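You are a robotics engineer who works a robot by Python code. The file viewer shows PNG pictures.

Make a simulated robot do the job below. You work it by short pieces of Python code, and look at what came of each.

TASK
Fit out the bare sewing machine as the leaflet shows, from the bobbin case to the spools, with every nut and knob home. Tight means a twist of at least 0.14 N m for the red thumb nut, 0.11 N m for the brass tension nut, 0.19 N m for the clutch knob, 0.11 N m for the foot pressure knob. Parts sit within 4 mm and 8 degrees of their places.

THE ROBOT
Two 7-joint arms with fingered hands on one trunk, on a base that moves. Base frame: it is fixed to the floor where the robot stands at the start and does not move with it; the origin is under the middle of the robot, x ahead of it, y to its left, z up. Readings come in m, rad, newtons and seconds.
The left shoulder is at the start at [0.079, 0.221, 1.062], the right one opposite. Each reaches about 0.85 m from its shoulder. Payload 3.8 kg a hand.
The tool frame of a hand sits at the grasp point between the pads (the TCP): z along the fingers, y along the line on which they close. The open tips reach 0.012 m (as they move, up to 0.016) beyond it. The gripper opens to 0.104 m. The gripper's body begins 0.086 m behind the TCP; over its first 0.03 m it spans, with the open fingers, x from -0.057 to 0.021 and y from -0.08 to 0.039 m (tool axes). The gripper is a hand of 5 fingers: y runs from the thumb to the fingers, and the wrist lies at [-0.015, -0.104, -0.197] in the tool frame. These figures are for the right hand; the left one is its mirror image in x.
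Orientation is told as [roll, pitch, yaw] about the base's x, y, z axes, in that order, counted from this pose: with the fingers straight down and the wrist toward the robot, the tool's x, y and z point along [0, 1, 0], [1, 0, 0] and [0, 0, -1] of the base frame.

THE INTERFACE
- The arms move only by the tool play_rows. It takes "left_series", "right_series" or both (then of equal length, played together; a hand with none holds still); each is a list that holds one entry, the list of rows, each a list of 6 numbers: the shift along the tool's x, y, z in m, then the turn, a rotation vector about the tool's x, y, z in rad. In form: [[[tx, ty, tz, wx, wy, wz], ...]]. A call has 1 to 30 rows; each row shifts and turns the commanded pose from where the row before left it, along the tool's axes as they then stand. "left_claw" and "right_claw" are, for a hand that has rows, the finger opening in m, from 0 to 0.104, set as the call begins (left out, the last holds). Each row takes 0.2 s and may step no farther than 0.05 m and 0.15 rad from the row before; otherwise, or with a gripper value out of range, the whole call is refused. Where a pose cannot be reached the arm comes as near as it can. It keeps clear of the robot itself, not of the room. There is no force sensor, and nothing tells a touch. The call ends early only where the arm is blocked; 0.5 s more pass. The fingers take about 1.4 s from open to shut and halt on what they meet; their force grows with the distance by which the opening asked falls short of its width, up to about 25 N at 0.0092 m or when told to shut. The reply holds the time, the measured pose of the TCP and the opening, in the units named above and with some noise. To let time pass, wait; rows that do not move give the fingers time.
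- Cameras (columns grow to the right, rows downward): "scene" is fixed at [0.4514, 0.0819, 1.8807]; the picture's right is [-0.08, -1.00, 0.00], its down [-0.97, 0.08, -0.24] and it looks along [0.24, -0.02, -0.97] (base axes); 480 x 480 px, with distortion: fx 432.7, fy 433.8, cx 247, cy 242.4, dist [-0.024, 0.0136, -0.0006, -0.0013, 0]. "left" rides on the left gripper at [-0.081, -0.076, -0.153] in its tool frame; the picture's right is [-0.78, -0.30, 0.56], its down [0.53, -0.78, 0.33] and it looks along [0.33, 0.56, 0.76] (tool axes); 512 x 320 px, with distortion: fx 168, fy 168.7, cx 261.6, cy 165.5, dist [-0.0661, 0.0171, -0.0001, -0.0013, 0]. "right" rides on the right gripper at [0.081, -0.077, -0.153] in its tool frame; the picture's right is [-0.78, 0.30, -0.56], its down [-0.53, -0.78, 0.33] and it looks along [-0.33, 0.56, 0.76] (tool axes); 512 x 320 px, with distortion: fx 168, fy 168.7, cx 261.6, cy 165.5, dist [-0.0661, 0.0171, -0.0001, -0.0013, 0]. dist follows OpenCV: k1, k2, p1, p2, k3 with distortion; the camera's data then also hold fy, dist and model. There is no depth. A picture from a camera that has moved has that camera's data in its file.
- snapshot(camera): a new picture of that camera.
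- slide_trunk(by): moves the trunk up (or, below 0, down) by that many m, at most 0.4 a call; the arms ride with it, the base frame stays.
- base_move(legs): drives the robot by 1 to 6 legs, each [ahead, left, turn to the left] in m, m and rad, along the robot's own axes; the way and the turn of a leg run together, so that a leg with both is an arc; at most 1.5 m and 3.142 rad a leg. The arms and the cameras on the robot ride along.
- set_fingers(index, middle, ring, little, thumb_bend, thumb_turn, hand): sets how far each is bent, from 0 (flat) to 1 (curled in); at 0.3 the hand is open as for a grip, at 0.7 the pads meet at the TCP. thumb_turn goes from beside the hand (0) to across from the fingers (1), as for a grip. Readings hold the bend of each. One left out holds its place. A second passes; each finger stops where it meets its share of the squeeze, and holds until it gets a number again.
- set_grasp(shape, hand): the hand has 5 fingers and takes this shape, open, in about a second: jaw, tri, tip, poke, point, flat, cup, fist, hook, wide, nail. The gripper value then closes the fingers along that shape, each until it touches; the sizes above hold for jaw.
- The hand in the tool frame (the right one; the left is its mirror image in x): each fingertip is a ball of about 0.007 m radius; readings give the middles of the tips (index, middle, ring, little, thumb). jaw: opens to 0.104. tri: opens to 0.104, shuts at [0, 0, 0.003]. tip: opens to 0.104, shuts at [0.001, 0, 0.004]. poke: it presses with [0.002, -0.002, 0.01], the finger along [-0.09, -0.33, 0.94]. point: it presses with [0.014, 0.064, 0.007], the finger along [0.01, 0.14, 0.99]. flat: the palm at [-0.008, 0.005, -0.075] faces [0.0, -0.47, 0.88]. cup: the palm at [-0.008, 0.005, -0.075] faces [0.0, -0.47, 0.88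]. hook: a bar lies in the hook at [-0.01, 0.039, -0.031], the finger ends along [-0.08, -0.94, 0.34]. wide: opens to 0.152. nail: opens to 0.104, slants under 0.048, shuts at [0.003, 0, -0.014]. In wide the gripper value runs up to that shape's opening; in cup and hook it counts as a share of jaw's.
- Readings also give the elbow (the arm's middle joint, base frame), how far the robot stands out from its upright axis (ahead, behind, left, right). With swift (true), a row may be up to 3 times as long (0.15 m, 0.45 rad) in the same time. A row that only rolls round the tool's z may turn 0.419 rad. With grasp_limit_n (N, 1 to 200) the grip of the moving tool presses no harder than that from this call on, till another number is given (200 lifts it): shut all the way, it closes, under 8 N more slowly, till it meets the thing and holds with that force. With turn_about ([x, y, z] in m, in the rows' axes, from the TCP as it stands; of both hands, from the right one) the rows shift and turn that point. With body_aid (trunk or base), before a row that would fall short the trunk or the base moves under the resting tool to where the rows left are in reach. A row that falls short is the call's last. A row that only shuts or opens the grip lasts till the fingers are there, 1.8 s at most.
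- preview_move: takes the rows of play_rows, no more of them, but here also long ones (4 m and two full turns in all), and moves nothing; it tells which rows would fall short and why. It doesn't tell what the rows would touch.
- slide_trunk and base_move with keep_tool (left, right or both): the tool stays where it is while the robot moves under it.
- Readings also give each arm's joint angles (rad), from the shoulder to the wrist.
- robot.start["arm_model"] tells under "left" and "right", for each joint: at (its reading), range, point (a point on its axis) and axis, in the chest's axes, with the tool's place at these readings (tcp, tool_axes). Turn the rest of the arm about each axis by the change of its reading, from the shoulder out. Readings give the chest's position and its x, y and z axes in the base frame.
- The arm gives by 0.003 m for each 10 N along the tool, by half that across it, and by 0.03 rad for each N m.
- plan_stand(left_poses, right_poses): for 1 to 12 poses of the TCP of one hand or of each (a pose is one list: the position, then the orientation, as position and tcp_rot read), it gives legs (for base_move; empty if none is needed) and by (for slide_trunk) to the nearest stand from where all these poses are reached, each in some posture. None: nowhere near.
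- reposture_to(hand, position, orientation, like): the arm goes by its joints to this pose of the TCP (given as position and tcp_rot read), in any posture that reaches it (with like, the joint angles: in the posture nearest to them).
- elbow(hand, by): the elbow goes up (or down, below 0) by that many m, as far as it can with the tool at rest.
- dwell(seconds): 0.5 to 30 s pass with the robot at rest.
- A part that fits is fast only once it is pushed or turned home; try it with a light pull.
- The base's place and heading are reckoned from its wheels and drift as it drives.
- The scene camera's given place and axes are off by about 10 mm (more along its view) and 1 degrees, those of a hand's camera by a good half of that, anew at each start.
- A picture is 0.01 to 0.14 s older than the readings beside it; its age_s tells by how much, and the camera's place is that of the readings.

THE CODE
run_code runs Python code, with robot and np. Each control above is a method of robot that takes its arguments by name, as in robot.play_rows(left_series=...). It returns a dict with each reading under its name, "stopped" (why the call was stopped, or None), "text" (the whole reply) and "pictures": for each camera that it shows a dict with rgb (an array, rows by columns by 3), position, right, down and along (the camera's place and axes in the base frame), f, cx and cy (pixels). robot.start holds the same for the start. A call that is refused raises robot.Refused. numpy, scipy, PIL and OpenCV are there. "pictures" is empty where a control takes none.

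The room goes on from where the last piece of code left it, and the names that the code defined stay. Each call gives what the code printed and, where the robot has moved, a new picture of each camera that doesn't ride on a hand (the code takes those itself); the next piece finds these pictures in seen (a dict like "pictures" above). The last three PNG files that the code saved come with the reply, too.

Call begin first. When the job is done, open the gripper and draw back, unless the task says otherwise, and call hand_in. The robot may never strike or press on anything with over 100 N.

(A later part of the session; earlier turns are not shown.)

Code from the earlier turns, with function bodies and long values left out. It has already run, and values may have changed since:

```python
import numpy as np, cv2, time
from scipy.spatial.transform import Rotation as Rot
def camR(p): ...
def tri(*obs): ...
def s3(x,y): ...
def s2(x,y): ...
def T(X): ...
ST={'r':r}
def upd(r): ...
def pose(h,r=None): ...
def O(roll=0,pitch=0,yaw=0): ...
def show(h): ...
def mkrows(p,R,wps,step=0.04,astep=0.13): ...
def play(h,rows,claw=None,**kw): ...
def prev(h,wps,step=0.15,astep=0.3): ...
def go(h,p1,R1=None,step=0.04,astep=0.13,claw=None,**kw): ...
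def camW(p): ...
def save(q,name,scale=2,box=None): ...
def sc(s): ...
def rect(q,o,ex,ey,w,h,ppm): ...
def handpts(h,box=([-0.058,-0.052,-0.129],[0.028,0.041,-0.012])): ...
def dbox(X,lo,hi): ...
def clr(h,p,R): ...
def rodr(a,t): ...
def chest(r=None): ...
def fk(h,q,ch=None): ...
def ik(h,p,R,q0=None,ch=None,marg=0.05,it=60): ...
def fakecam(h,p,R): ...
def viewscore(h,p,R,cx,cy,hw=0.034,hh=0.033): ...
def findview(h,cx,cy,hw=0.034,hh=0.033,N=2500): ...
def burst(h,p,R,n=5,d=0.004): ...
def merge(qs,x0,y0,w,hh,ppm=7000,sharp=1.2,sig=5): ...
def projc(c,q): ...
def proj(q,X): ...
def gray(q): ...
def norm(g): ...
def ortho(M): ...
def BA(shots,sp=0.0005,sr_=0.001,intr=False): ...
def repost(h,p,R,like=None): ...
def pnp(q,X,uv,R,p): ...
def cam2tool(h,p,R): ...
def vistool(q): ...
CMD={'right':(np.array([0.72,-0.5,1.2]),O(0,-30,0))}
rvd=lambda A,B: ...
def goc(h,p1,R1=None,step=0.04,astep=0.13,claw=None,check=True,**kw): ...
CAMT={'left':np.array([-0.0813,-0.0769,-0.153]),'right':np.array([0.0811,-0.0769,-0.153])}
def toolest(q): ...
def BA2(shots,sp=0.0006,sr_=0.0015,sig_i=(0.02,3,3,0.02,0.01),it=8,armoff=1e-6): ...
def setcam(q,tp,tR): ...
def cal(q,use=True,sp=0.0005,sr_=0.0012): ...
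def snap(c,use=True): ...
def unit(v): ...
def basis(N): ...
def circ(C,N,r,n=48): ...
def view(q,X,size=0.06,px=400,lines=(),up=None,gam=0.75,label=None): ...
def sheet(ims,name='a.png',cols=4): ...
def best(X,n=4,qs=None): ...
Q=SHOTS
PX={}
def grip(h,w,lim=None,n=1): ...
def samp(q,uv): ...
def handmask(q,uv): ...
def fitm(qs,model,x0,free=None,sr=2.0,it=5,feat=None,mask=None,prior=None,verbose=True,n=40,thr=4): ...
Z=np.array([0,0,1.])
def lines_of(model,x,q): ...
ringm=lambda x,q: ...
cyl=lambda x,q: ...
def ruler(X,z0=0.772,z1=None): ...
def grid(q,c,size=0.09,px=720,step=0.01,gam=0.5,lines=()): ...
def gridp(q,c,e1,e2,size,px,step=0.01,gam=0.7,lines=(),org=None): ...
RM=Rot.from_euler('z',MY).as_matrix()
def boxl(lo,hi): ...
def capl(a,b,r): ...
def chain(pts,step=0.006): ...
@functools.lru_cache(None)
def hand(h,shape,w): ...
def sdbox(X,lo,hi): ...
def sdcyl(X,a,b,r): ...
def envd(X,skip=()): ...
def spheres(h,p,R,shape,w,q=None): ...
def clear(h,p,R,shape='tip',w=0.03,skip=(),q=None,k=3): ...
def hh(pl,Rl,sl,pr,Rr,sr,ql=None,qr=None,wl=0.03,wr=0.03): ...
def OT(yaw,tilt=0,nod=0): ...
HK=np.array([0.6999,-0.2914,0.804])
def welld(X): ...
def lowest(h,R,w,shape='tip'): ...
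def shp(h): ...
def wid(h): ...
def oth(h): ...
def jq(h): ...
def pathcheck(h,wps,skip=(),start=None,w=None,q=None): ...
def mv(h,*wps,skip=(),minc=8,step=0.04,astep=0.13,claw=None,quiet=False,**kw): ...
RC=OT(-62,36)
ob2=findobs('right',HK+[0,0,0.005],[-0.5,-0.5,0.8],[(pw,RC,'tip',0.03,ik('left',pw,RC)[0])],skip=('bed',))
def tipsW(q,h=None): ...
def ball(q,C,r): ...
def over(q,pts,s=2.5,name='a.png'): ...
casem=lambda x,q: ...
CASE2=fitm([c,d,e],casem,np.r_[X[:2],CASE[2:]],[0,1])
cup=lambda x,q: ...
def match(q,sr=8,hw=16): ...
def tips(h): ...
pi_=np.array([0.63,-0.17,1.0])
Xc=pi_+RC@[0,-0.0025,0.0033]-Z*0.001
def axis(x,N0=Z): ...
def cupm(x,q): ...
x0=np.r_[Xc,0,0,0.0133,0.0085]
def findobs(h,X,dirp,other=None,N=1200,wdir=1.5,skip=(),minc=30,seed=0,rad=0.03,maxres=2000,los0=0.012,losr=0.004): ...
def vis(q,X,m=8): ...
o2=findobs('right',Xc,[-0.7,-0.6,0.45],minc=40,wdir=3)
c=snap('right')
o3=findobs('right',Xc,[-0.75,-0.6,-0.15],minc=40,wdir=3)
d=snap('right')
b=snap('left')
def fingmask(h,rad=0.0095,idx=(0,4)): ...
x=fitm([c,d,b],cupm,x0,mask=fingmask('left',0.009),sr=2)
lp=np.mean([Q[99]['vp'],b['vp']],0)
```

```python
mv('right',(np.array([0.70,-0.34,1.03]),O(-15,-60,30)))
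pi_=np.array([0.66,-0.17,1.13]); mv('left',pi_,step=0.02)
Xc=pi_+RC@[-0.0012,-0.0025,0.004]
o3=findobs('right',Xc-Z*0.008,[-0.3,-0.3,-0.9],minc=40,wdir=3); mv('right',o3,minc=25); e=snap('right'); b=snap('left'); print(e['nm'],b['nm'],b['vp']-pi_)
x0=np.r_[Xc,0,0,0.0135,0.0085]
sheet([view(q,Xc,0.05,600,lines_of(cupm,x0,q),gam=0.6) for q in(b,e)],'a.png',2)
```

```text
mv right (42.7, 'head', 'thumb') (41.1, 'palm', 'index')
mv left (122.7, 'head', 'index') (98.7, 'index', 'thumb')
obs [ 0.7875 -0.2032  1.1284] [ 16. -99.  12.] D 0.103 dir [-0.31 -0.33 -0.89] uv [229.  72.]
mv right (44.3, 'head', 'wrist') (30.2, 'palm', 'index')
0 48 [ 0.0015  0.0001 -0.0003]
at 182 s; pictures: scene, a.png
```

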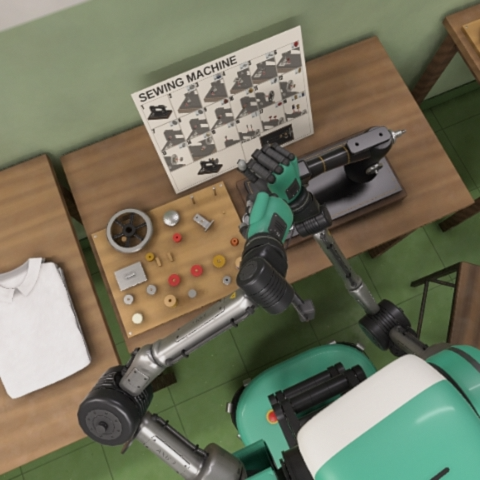

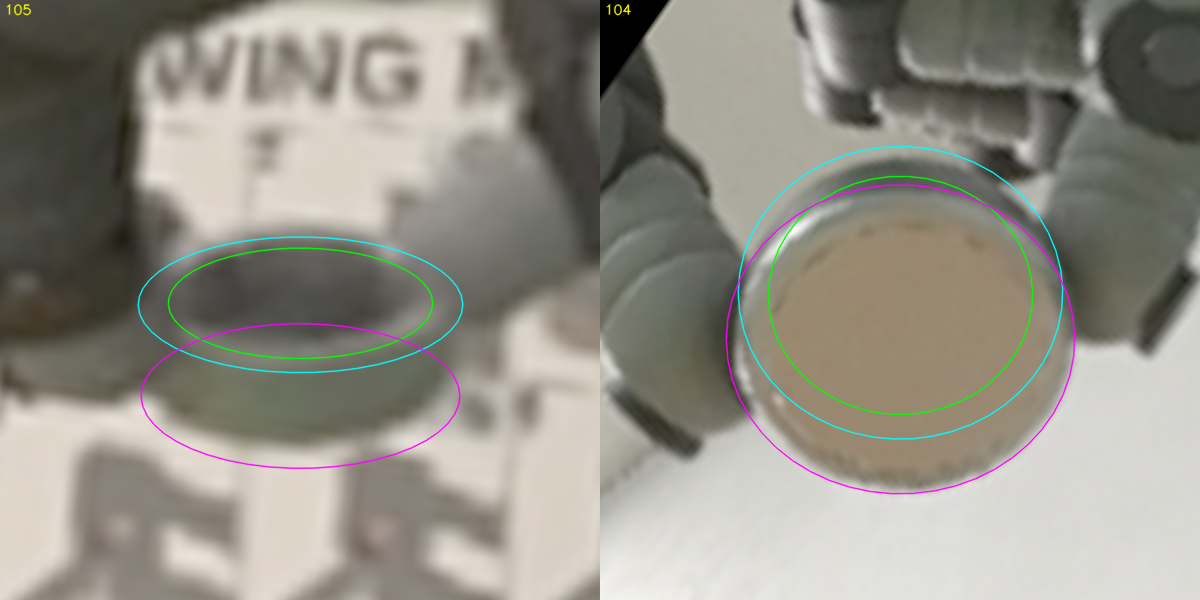

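```python
mv('right',(np.array([0.72,-0.30,1.10]),O(0,-70,20))); mv('right',(np.array([0.70,-0.45,1.10]),O(0,-30,15)))
def toolview(q,pt,size=0.05,px=400,lines=(),gam=0.6):
    qq=setcam(dict(q),np.zeros(3),RC); return view(qq,RC@pt,size,px,lines,gam=gam)
pt=np.array([-0.0012,-0.0025,0.004]); x0=np.r_[RC@pt,0,0,0.0133,0.008]
sheet([toolview(Q[i],pt,lines=lines_of(cupm,x0,None)) for i in(96,97,99,105)],'a.png',4)
for i in(95,96):
    x=fitm([Q[i]],casem,CASE2+[0,0.002*(i-95),0,0,0,0],[0,1],mask=fingmask('left',0.008)); print(Q[i]['vR'].T@(x[:3]-Q[i]['vp']),Q[i]['nm'])
```

```text
mv right (58.0, 'head', 'wrist') (28.3, 'palm', 'index')
mv right (121.8, 'head', 'thumb') (79.7, 'thumb', 'index')
fit [ 0.7747 -0.1565  0.7829  0.0135  0.0088  0.011 ] n 49 med px 0.24
[-0.     -0.0001  0.0041] 54
fit [ 0.7732 -0.1542  0.7829  0.0135  0.0088  0.011 ] n 31 med px 0.26
[-0.0001 -0.0028  0.0039] 54
at 185 s; pictures: scene, a.png
```

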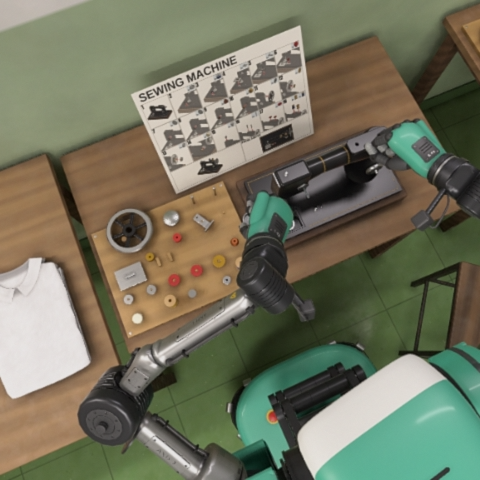

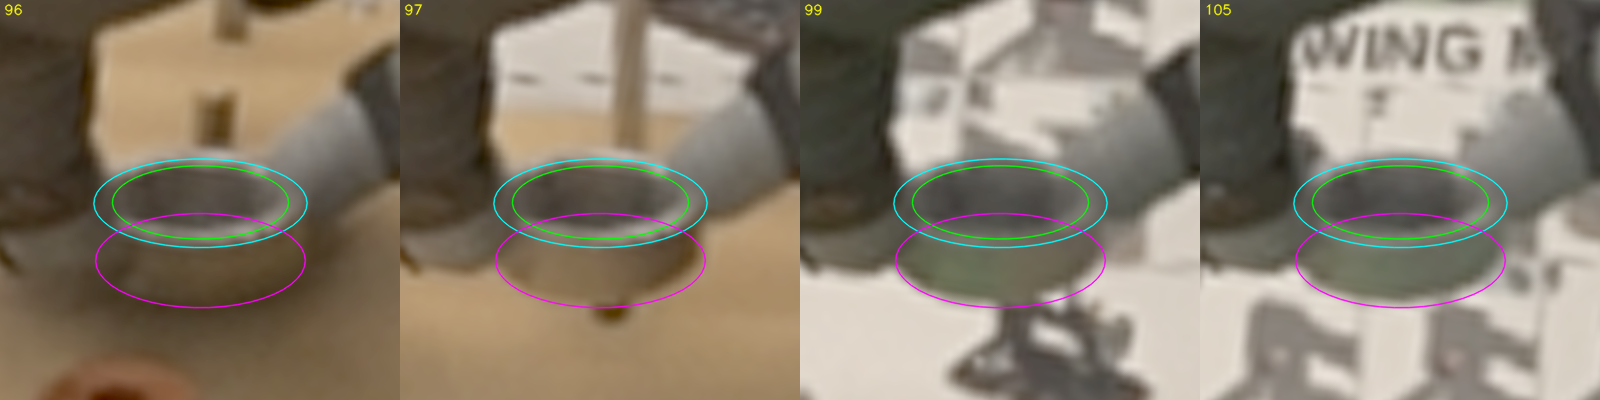

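```python
INH=np.array([-0.0011,-0.0026,0.0037])
def at(X,R,inh): return np.array(X,float)-R@inh
pw=at([*HK[:2],0.8145],RC,INH)
mv('left',(np.array([0.66,-0.24,0.92]),RC),pw+[-0.01,0,0.04],pw+[0,0,0.02],step=0.02)
ob2=findobs('right',HK+[0,0,0.008],[-0.45,-0.55,0.7],[(pw,RC,'tip',0.025,ik('left',pw,RC)[0]),(pw+[0,0,0.03],RC,'tip',0.025,ik('left',pw,RC)[0])],skip=('bed',),minc=20,los0=0.02,losr=0.0,N=2500)
if ob2: print(pathcheck('right',[(np.array([0.62,-0.48,1.0]),ob2[1]),ob2]))
```

```text
Traceback (most recent call last):
  File "code51", line 5, in <module>
    mv('left',(np.array([0.66,-0.24,0.92]),RC),pw+[-0.01,0,0.04],pw+[0,0,0.02],step=0.02)
    ~~^^^^^^^^^^^^^^^^^^^^^^^^^^^^^^^^^^^^^^^^^^^^^^^^^^^^^^^^^^^^^^^^^^^^^^^^^^^^^^^^^^^
  File "code37", line 23, in mv
    if c[0]<minc or ch[0]<10: raise RuntimeError('clearance %s %s'%(c,ch))
                              ^^^^^^^^^^^^^^^^^^^^^^^^^^^^^^^^^^^^^^^^^^^^
RuntimeError: clearance (1.7, 'tstud', 'little') (158.9, 'wrist', 'cam')
at 185 s; pictures: none, as the robot has not moved
```

```python
for yaw in(-62,-70,-80,-100,-110):
    R=OT(yaw,36); p=at([*HK[:2],0.8145],R,INH); q,e=ik('left',p,R,marg=0.15)
    print(yaw,lowest('left',R,0.023),[clear('left',p+d,R,w=0.021,skip=('bed','plinth'),k=1)[0][:2] for d in np.array([[0,0,0],[0,0,0.012],[-0.008,0,0.02],[-0.025,0,0.035],[-0.05,0,0.07]])],round(e,4),q.round(2))
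```

```text
-62 (np.float64(0.815), 'index') [(8.2, 'tstud'), (2.8, 'tstud'), (6.7, 'tstud'), (14.9, 'tstud'), (37.8, 'tstud')] 0.0 [ 1.61  0.27 -1.59  1.72  0.56 -1.15  0.36]
-70 (np.float64(0.8155), 'index') [(10.8, 'tstud'), (6.1, 'tstud'), (9.5, 'tstud'), (16.2, 'tstud'), (39.8, 'tstud')] 0.0 [ 1.58  0.32 -1.55  1.75  0.6  -1.04  0.2 ]
-80 (np.float64(0.816), 'index') [(14.9, 'tstud'), (10.9, 'tstud'), (13.2, 'tstud'), (18.4, 'tstud'), (43.4, 'tstud')] 0.0 [ 1.55  0.38 -1.51  1.76  0.72 -0.91 -0.04]
-100 (np.float64(0.815), 'index') [(23.0, 'head'), (20.0, 'tstud'), (21.1, 'tstud'), (26.8, 'tstud'), (52.8, 'tstud')] 0.0001 [ 1.53  0.46 -1.46  1.7   1.15 -0.73 -0.66]
-110 (np.float64(0.814), 'index') [(24.2, 'head'), (24.2, 'head'), (25.4, 'tstud'), (32.0, 'tstud'), (56.5, 'tstud')] 0.0 [ 1.51  0.46 -1.42  1.63  1.43 -0.74 -1.05]
at 185 s; pictures: none, as the robot has not moved
```

```python
RP=OT(-112,34+2); pw=at([*HK[:2],0.8145],RP,INH)
mv('left',(np.array([0.64,-0.22,0.98]),OT(-85,36)),(pw+[-0.03,0,0.06],RP),step=0.025); mv('left',pw+[0,0,0.02],step=0.012); show('left')
ob2=findobs('right',HK+[0,0,0.008],[0.0,-0.8,0.6],[(pw,RP,'tip',0.021,jq('left'))],skip=('bed',),minc=18,los0=0.02,losr=0.0,N=2500,wdir=0.5)
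if ob2: print(pathcheck('right',[ob2]))
a=snap('left'); print(a['nm'],a['vp']-CMD['left'][0]); save(a,'b.png',2.5)
def rectl(c,a_,b_,R=None): return np.array(c)+np.array([[-a_,-b_,0],[a_,-b_,0],[a_,b_,0],[-a_,b_,0],[-a_,-b_,0]])@(RM if R is None else R).T
WELL=[circ(HK,Z,0.0138),circ(HK,Z,0.0175),rectl([*HK[:2],0.8165],0.0267,0.0355)]
sheet([view(a,HK+[0,0,0.015],0.09,700,WELL+lines_of(cupm,np.r_[a['vp']+a['vR']@INH,0,0,0.0132,0.008],a),gam=0.5)],'a.png',1)
```

```text
mv left (36.9, 'tstud', 'little') (165.3, 'palm', 'cam')
mv left (11.4, 'bed', 'index') (179.2, 'palm', 'thumb')
left p [ 0.6973 -0.2933  0.8383] rpy [  35.8   -0.1 -112. ] w 0.0195 q [ 1.5   0.45 -1.34  1.63  1.46 -0.82 -1.1 ] t 189.8
no obs
20 [-0.0001 -0.0003  0.    ]
at 190 s; pictures: scene, b.png, a.png
```

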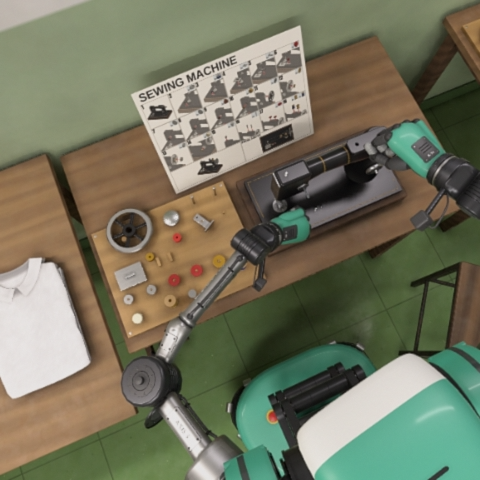

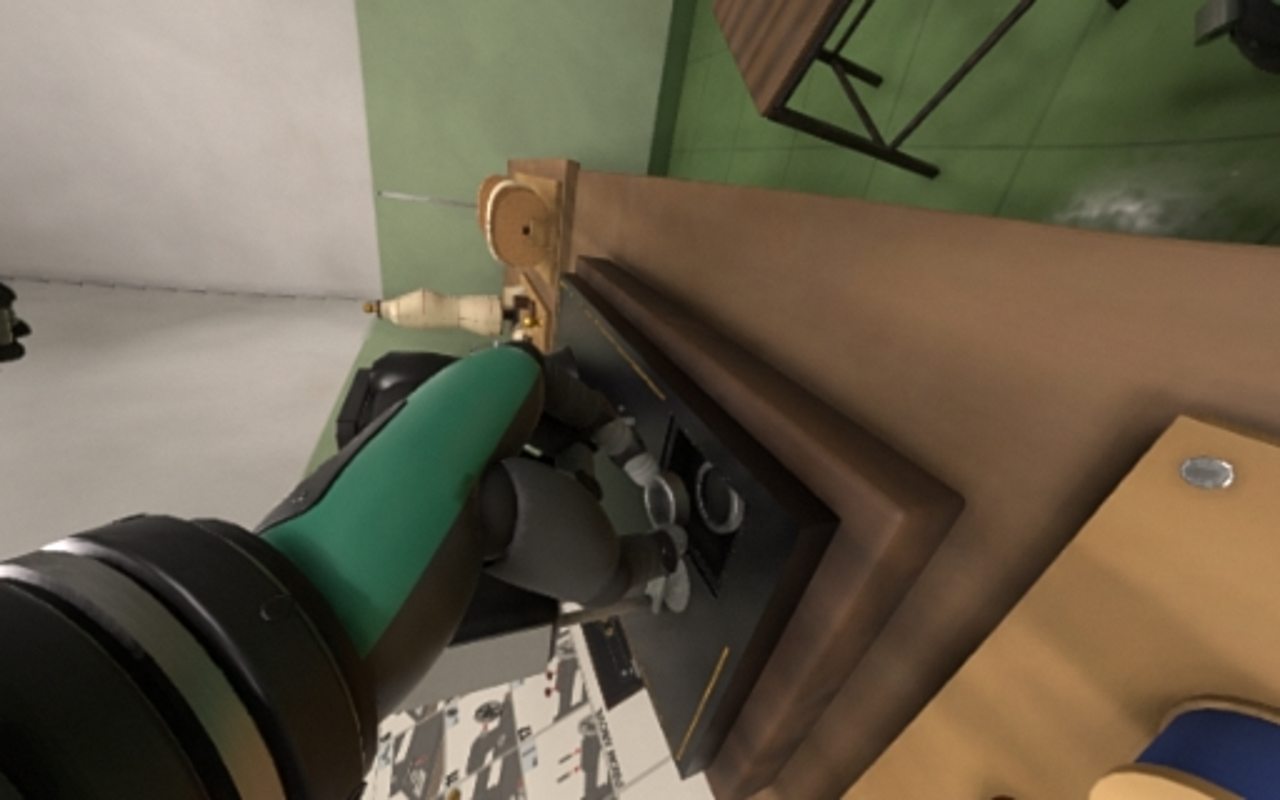

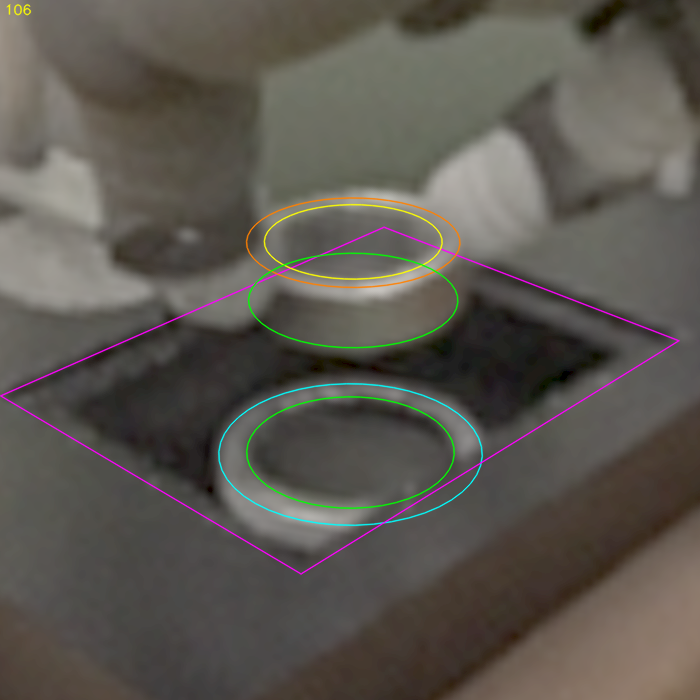

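```python
x0=np.r_[RC@INH,0,0,0.0132,0.008]
sheet([toolview(Q[i],INH,lines=lines_of(cupm,x0,None)) for i in(96,97,105,106)],'a.png',4); print(tips('left')[[0,4]])
ob2=findobs('right',HK+[0,0,0.012],[-0.8,-0.4,0.4],[(pw,RP,'tip',0.021,jq('left'))],skip=('bed',),minc=15,los0=0.02,losr=0.0,N=2500,wdir=0.5)
if ob2: print(pathcheck('right',[ob2]))
```

```text
[[-0.0002  0.0157  0.004 ]
 [ 0.0004 -0.0202  0.003 ]]
obs [ 0.769  -0.4056  0.8322] [ 16. -54.  -8.] D 0.129 dir [-0.82 -0.4   0.41] uv [102. 189.]
((-13.6, 'arm', 'fing'), (37.5, 'cam', 'index'), 0.0)
at 190 s; pictures: a.png
```

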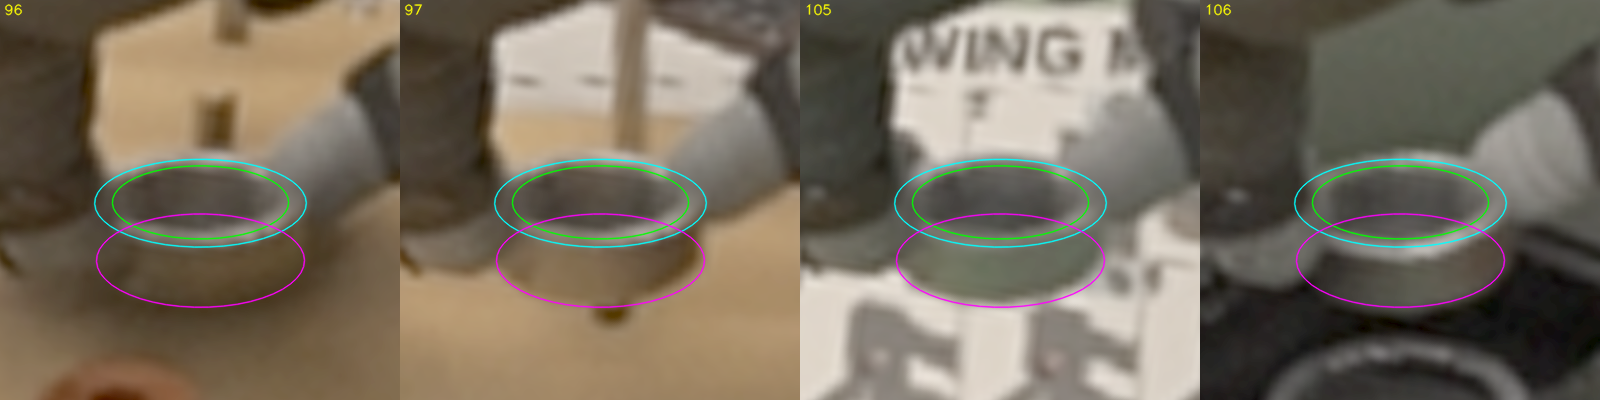

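```python
def slerp(Ra,Rb,t): return Ra@Rot.from_rotvec(Rot.from_matrix(Ra.T@Rb).as_rotvec()*t).as_matrix()
def reach(h,wps):
    rows=mkrows(*CMD[h],wps,0.05,0.15)
    if len(rows)>30: rows=mkrows(*CMD[h],wps,0.15,0.4)
    if len(rows)>30: return False
    return robot.preview_move(**{h+'_series':[rows]})['text'].startswith('every row')
def plan(h,goal,skip=(),minc=12,tries=120,seed=0,w=None):
    rg=np.random.default_rng(seed); p0,Ra=CMD[h]; p1,Rb=np.array(goal[0],float),goal[1]
    lim=min(minc,clear(h,p0,Ra,shp(h),wid(h),skip,k=1)[0][0]-0.5,clear(h,p1,Rb,shp(h),wid(h),skip,k=1)[0][0]-0.5)
    for k in range(tries):
        s=min(1,0.3+k/40)
        if k==0: wps=[(p1,Rb)]
        else:
            wps=[]
            if k%3!=1: wps.append((p0-Ra[:,2]*rg.uniform(0.02,0.12)*s+rg.normal(0,0.025,3)*s+Z*rg.uniform(0,0.06)*s,slerp(Ra,Rb,rg.uniform(0,0.3))))
            if k>20 and k%2: wps.append(((p0+p1)/2+rg.normal(0,0.04,3)+np.array([-rg.uniform(0,0.1),0,rg.uniform(0,0.15)]),slerp(Ra,Rb,0.5)))
            if k%3!=2: wps.append((p1-Rb[:,2]*rg.uniform(0.02,0.14)*s+rg.normal(0,0.025,3)*s+Z*rg.uniform(0,0.06)*s,slerp(Ra,Rb,rg.uniform(0.7,1))))
            wps.append((p1,Rb))
        c,ch,e=pathcheck(h,wps,skip,w=w)
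        if c[0]>=lim and ch[0]>=18 and e<2e-3 and reach(h,wps): return wps,lim
    raise RuntimeError('no path')
def goto(h,goal,skip=(),minc=12,step=0.04,**kw):
    wps,lim=plan(h,goal,skip,minc); return mv(h,*wps,skip=skip,minc=lim-0.1,step=step,**kw)
t0=time.time(); goto('right',ob2); print(time.time()-t0); show('right')
c=snap('right'); a=snap('left'); print(c['nm'],c.get('dx'),a['vp']-CMD['left'][0])
x0=np.r_[a['vp']+a['vR']@INH,0,0,0.0132,0.008]
sheet([view(q,HK+[0,0,0.015],0.07,750,WELL+lines_of(cupm,x0,a),gam=0.5) for q in(a,c)],'a.png',2)
```

```text
mv right (17.4, 'bed', 'thumb') (37.5, 'cam', 'index')
6.126231670379639
right p [ 0.7684 -0.4038  0.8319] rpy [ 15.8 -54.2  -8.2] w 0.096 q [ 0.47  0.86 -0.6   1.96 -0.78 -0.6   1.75] t 192.1
30 [-0.0005 -0.0001 -0.0001 -0.0004  0.0001  0.0004] [ 0.0004 -0.0001  0.0002]
at 192 s; pictures: scene, a.png
```

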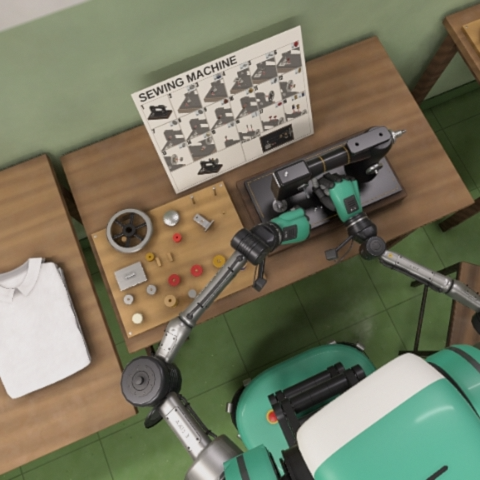

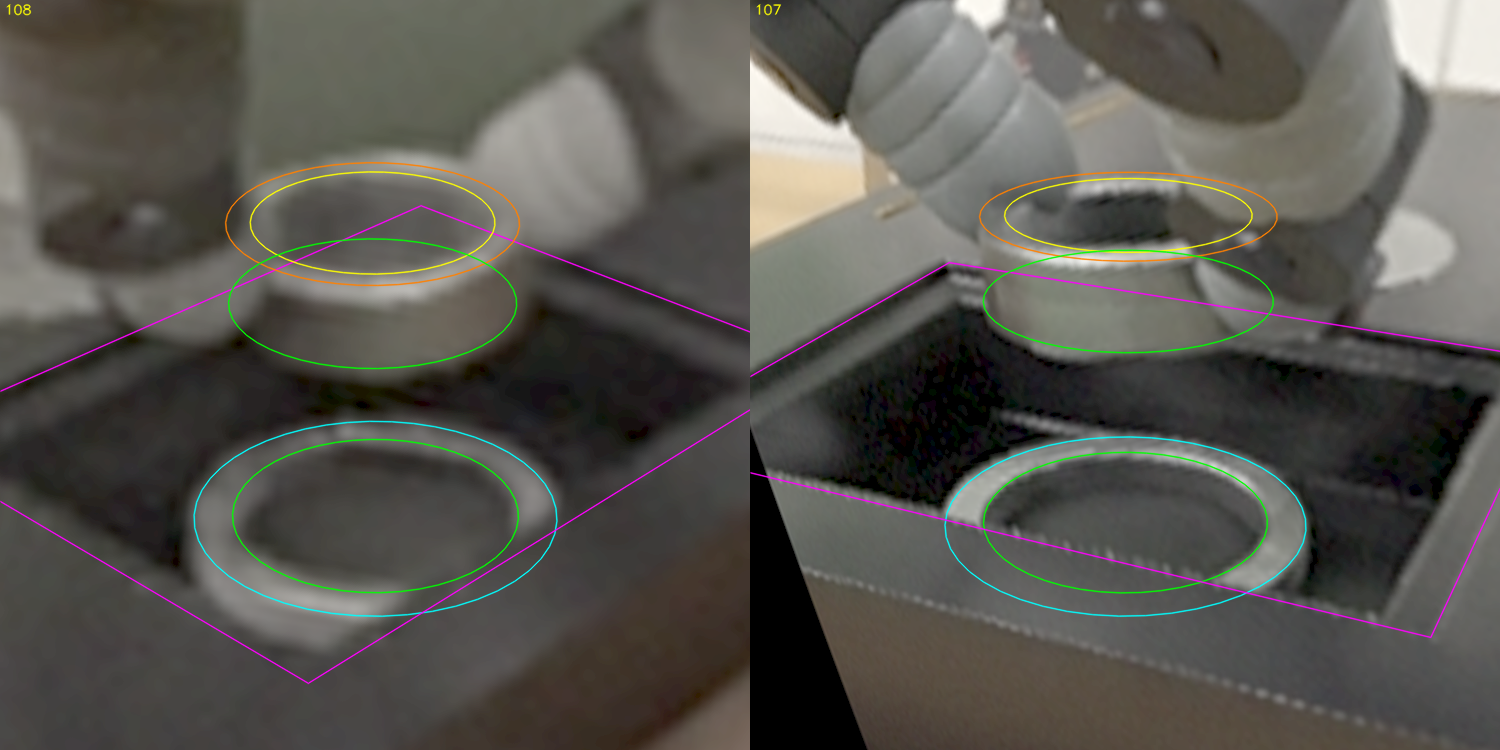

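```python
INH=INH+RP.T@np.array([-0.0009,-0.0003,-0.0004]); pw=at([*HK[:2],0.8145],RP,INH)
def look2(lines_fn,X,size=0.06,px=750,gam=0.5,name='a.png',h='left'):
    a=snap(h); c=snap(oth(h)); print('nm',a['nm'],c['nm'],'vp-cmd',(a['vp']-CMD[h][0])*1e3,'w',ST['r'][h+'_grip_width'],tips(h)[[0,4]].ravel()*1e3)
    sheet([view(q,X,size,px,lines_fn(a),gam=gam) for q in(a,c)],name,2); return a,c
cl=lambda a:WELL[:2]+lines_of(cupm,np.r_[a['vp']+a['vR']@INH,0,0,0.0132,0.008],a)
mv('left',pw+[0,0,0.004],step=0.005,skip=('bed','plinth'))
a,c=look2(cl,HK+[0,0,0.008])
```

```text
mv left (23.5, 'head', 'little') (34.3, 'index', 'cam')
nm 18 30 vp-cmd [1.2558 0.1528 0.7405] w 0.0192 [ -0.2  15.7   4.    0.4 -20.2   3. ]
at 193 s; pictures: scene, a.png
```

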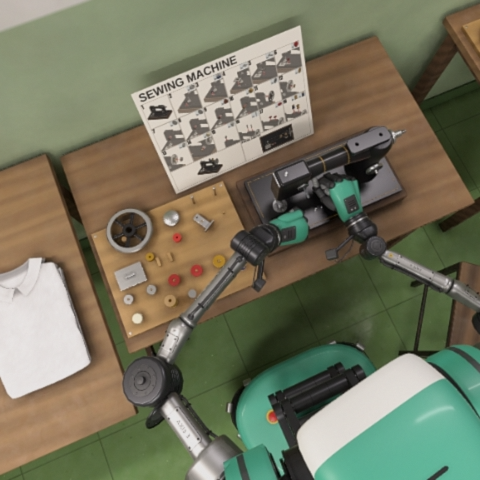

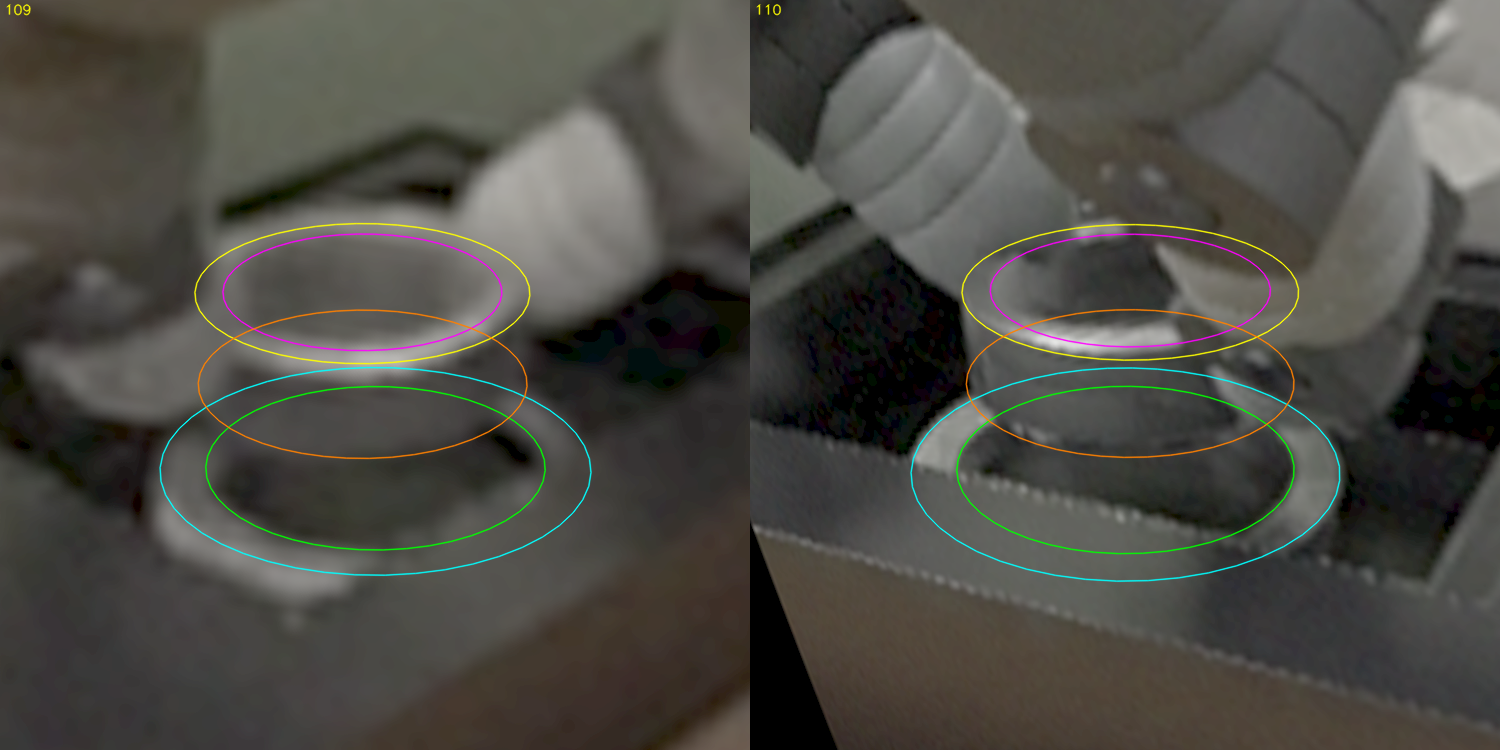

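```python
def rel(h,d,step=0.004,**kw):
    p,R=CMD[h]; p1=p+np.array(d,float); r=play(h,mkrows(p,R,[(p1,R)],step),**kw); CMD[h]=(p1,R); return r
rel('left',[-0.0008,-0.0003,-0.004],step=0.002)
a,c=look2(cl,HK+[0,0,0.006])
```

```text
nm 16 28 vp-cmd [ 1.1249 -0.4621  0.3728] w 0.0193 [ -0.2  15.7   4.    0.4 -20.2   3. ]
at 194 s; pictures: scene, a.png
```

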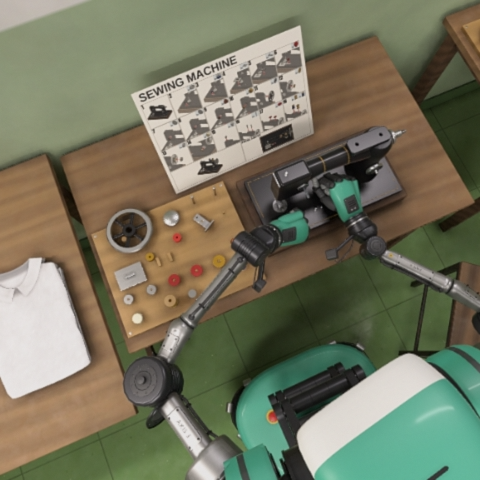

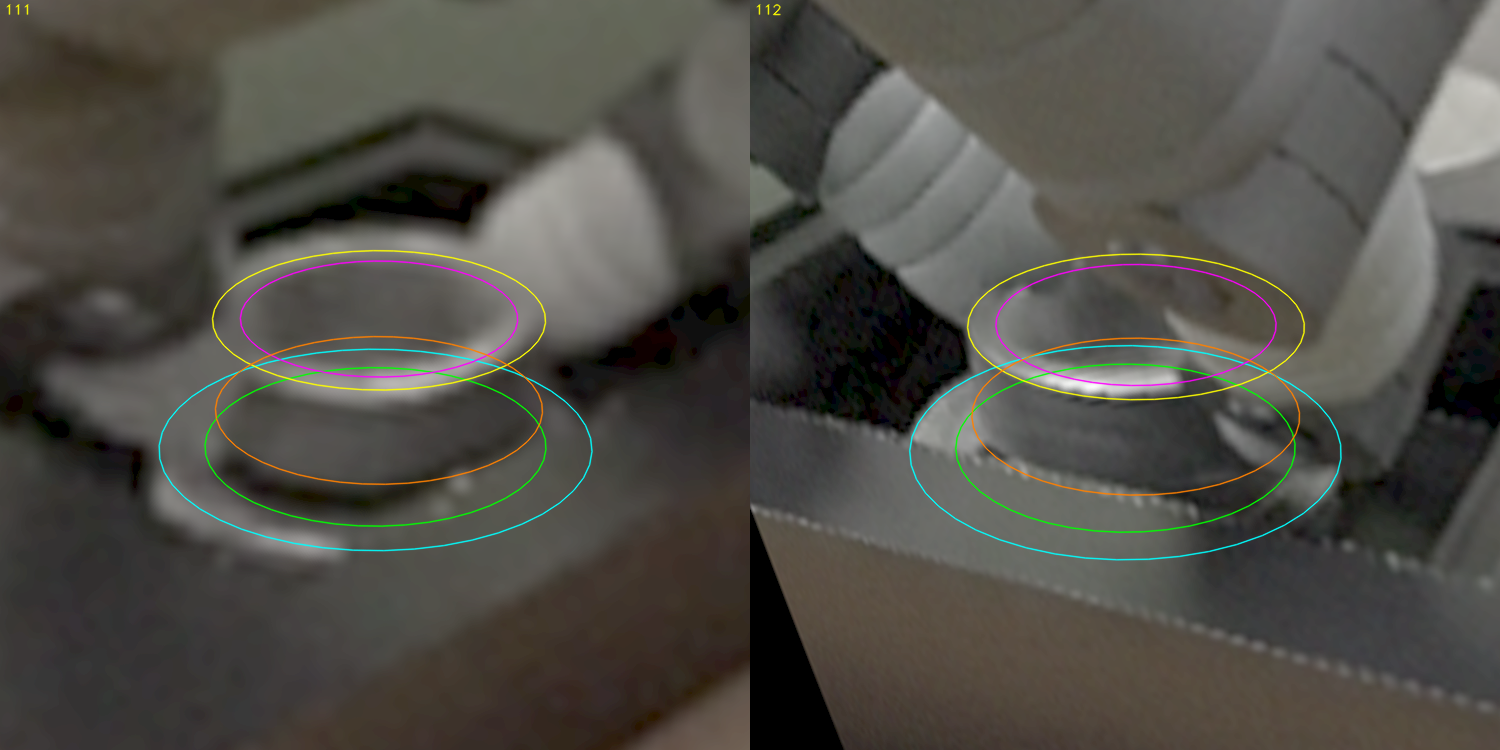

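```python
rel('left',[0.0,0.0007,-0.003],step=0.001)
a,c=look2(cl,HK+[0,0,0.005])
```

```text
nm 14 29 vp-cmd [ 1.1903 -0.0236 -0.1545] w 0.0193 [ -0.2  15.7   4.    0.4 -20.2   3. ]
at 195 s; pictures: scene, a.png
```

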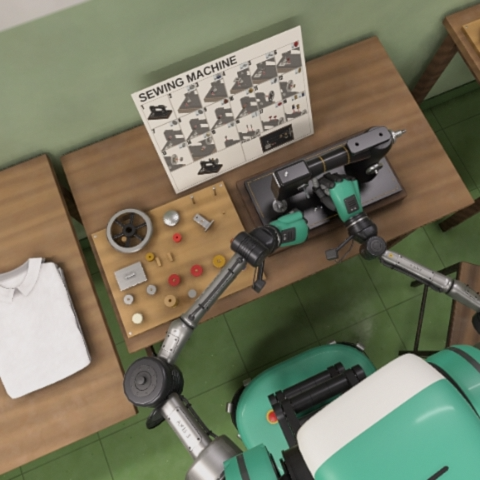

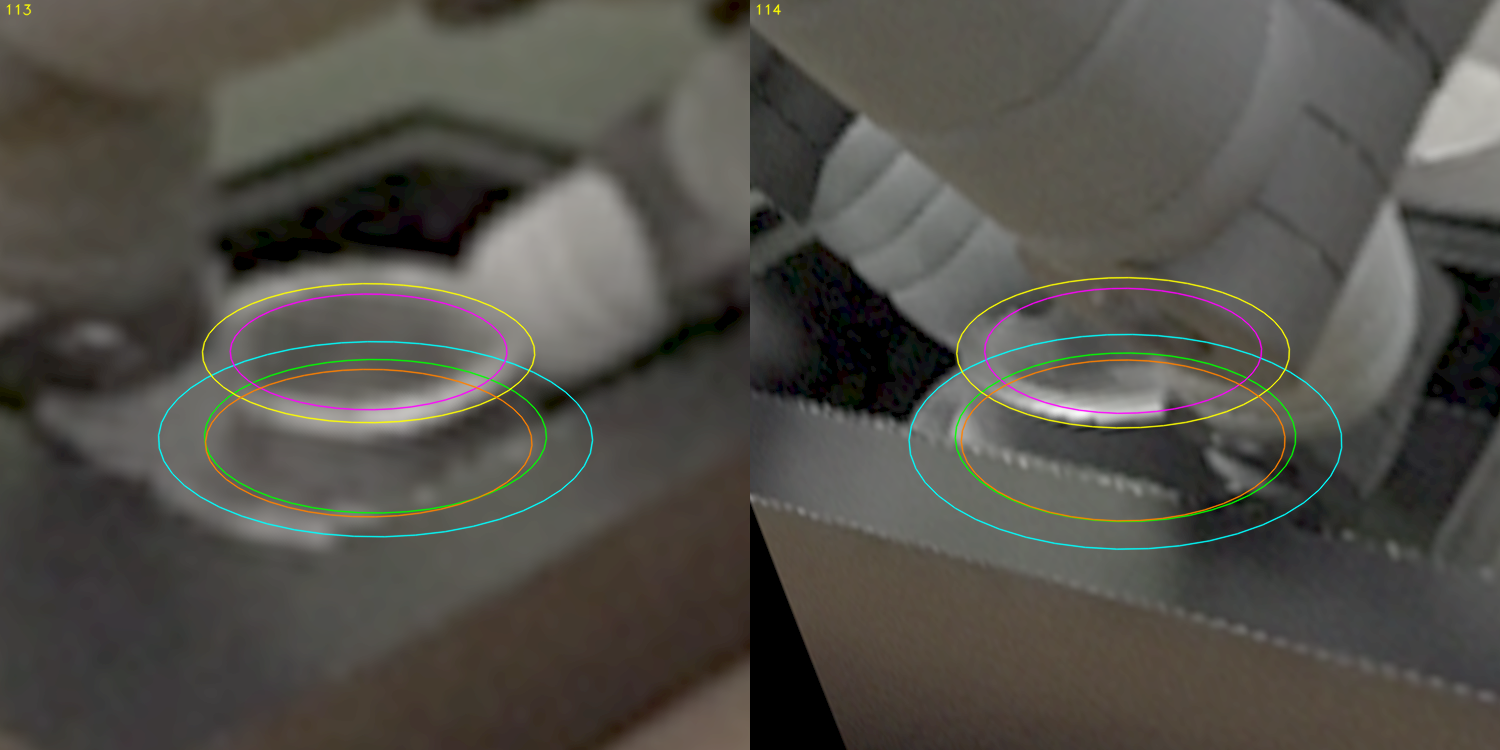

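```python
rel('left',[-0.0003,-0.0002,-0.0015],step=0.0008)
a,c=look2(cl,HK+[0,0,0.005],name='a.png')
r=grip('left',0.029); a,c=look2(lambda a:WELL[:2],HK+[0,0,0.005],name='b.png')
```

```text
nm 14 28 vp-cmd [0.922  0.1974 0.9334] w 0.0193 [ -0.2  15.7   4.    0.4 -20.2   3. ]
nm 14 27 vp-cmd [ 0.9087 -0.1225  0.6909] w 0.0291 [  0.   20.8   4.2  -0.2 -23.3   3.5]
at 197 s; pictures: scene, a.png, b.png
```

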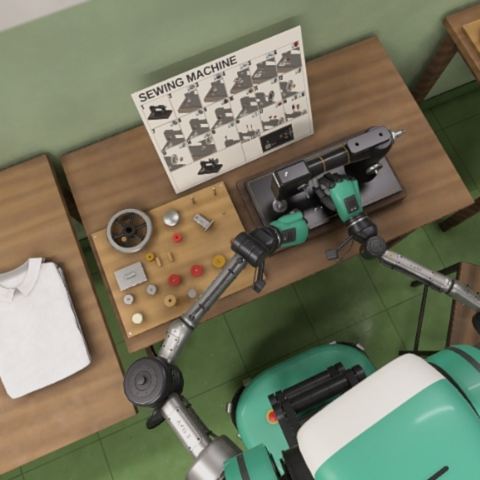

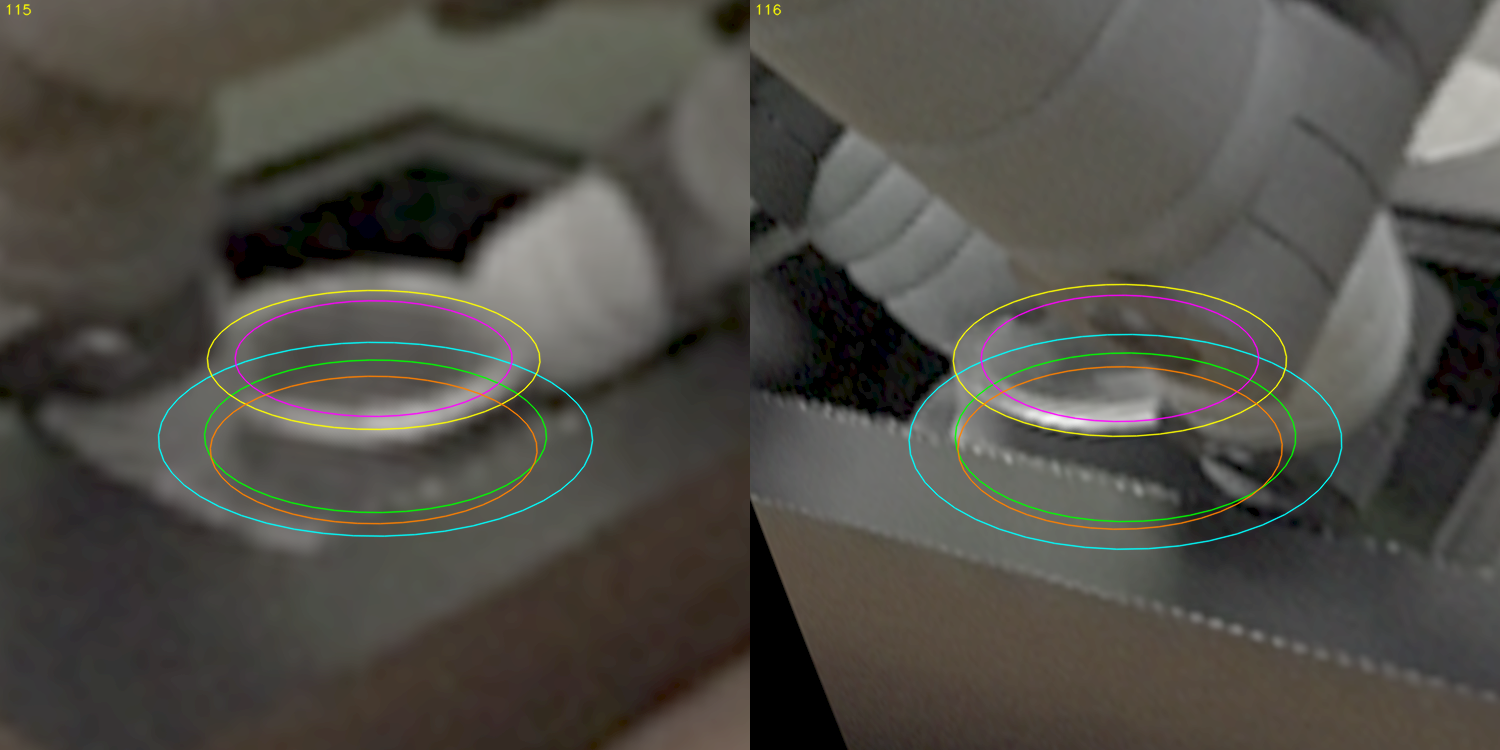

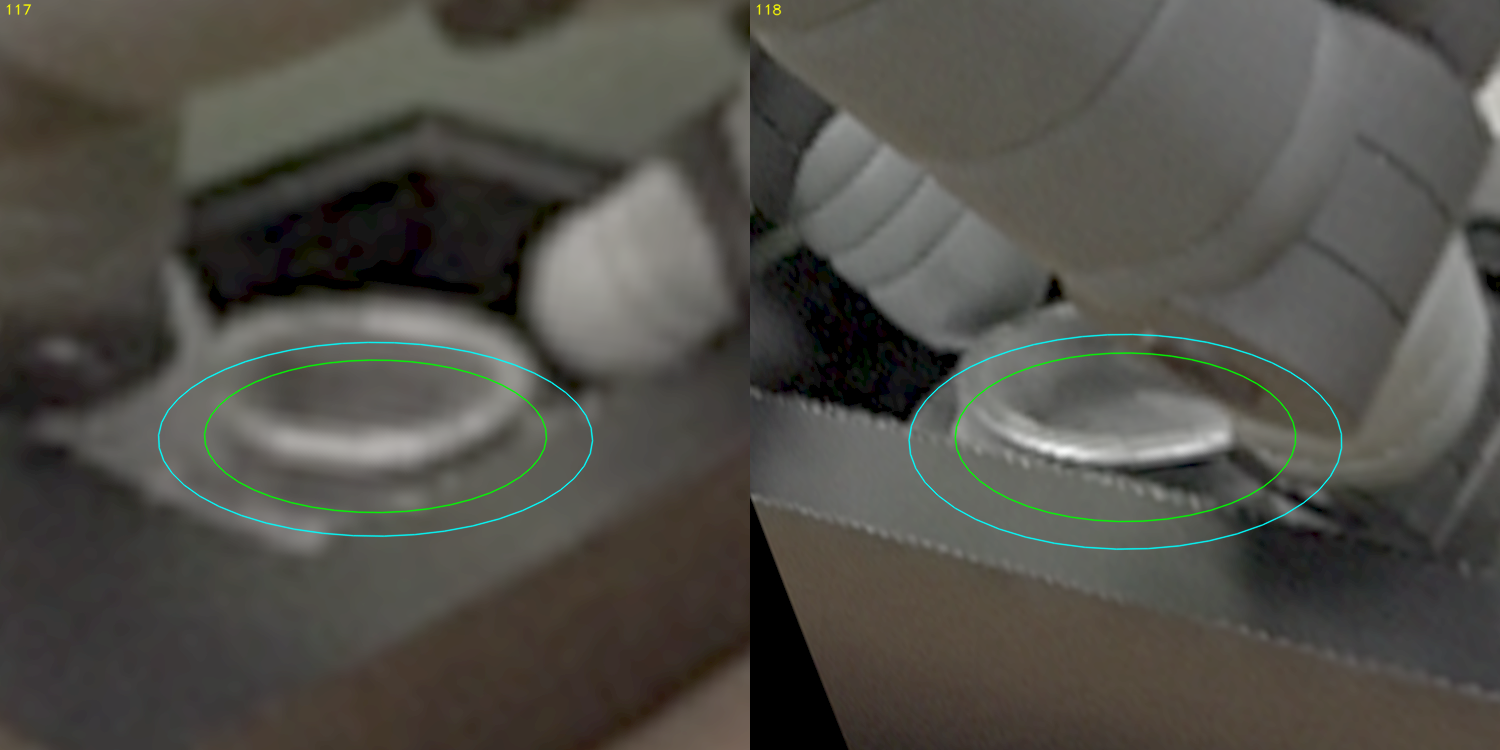

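```python
rel('left',[0,0,0.018],step=0.006); mv('left',CMD['left'][0]+[-0.03,0.02,0.04],step=0.02)
a=snap('left'); c=snap('right')
mv('left',(np.array([0.72,-0.16,0.90]),OT(-35,10))); b=snap('left')
def rimm(x,q):
    N=axis(x[3:5]); return [(circ(x[:3],N,0.011),'all',-1)]
x=fitm([a,b,c],rimm,np.r_[HK[:2],0.8085,0,0]); print(np.degrees(x[3:5]))
sheet([view(q,HK+[0,0,0.004],0.055,520,lines_of(rimm,x,q)+WELL[1:2],gam=0.5) for q in(a,b,c)],'a.png',3)
```

```text
mv left (15.3, 'bed', 'index') (32.3, 'index', 'cam')
mv left (30.4, 'head', 'little') (41.4, 'index', 'cam')
fit [ 0.7005 -0.2912  0.8088  0.0278  0.002 ] n 143 med px 0.16
[1.5911 0.1139]
at 202 s; pictures: scene, a.png
```

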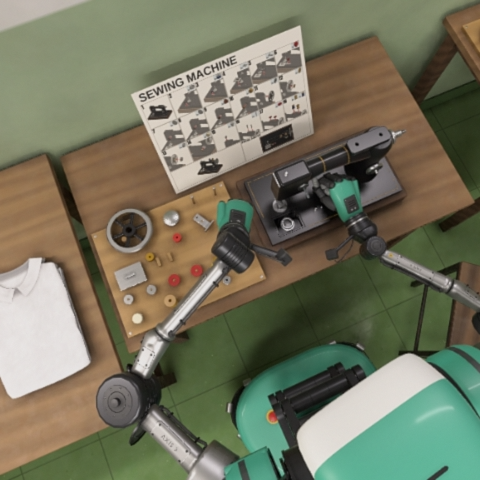

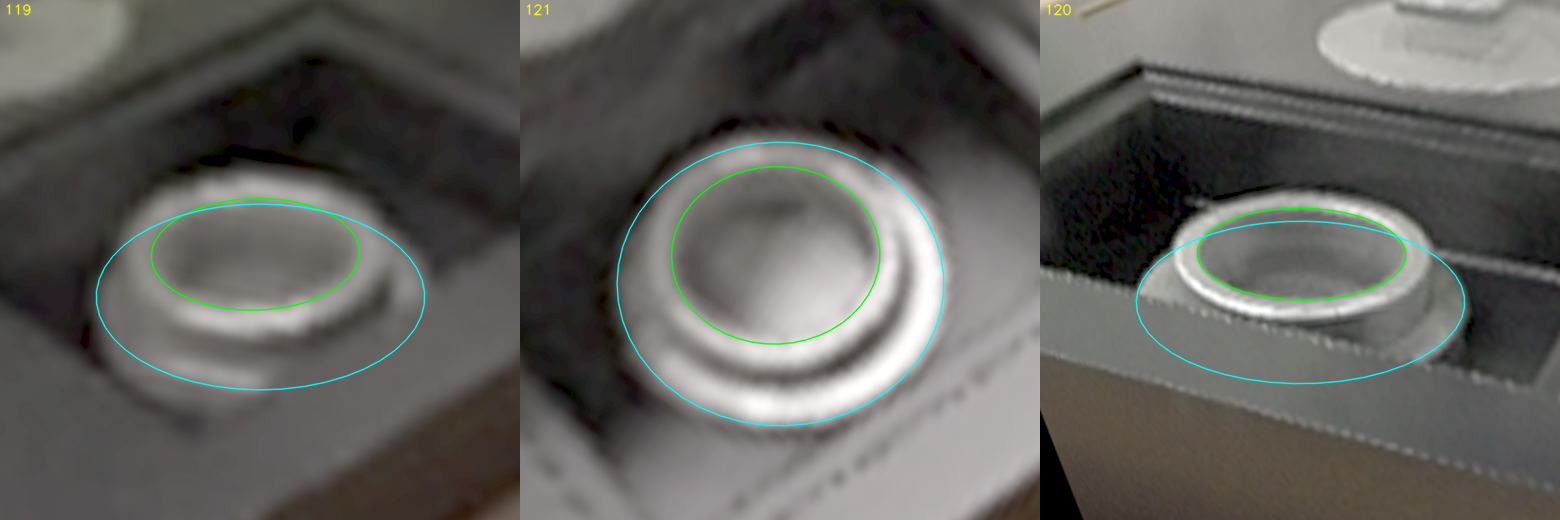

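```python
CASEP=x.copy()
grip('left',0.010); print(tips('left')[[0,4]])
pp=at([0.7002,-0.2913,0.8088+0.0072],RP,np.array([0,-0.001,0.0033]))
goto('left',(pp+[-0.01,0,0.025],RP)); mv('left',pp+[0,0,0.003],step=0.008,skip=('bed','plinth'))
rel('left',[0,0,-0.0065],step=0.002); a,c=look2(lambda a:lines_of(rimm,CASEP,a),HK+[0,0,0.005],name='a.png')
rel('left',[0,0,0.025],step=0.008); c=snap('right'); print(fitm([c],rimm,CASEP,[1,2])-CASEP)
bobm=lambda x,q:cyl(x,q)+[(circ(x[:3],Z,x[5]),'all',-1)]
qs=[Q[i] for i in(40,63,70,62,57,87,90,58,66,77)]
BOB=fitm(qs,bobm,np.r_[PX['bobbin'],0.0105,0.0095,0.003])
sheet([view(q,BOB[:3]-Z*0.004,0.04,300,lines_of(bobm,BOB,q)) for q in qs],'b.png',5)
```

```text
[[-0.001   0.0112  0.0034]
 [ 0.0005 -0.0131  0.0024]]
mv left (13.0, 'head', 'little') (32.8, 'index', 'cam')
mv left (24.2, 'head', 'little') (33.2, 'index', 'cam')
nm 15 27 vp-cmd [ 0.1738 -0.7822  2.5604] w 0.0112 [ -0.7  12.9   4.2   0.7 -13.3   2.9]
fit [ 0.7005 -0.2911  0.8089  0.0278  0.002 ] n 46 med px 0.11
[0.     0.0002 0.     0.     0.    ]
fit [ 0.6339 -0.0918  0.786   0.0101  0.0087  0.0027] n 988 med px 0.20
at 210 s; pictures: scene, a.png, b.png
```

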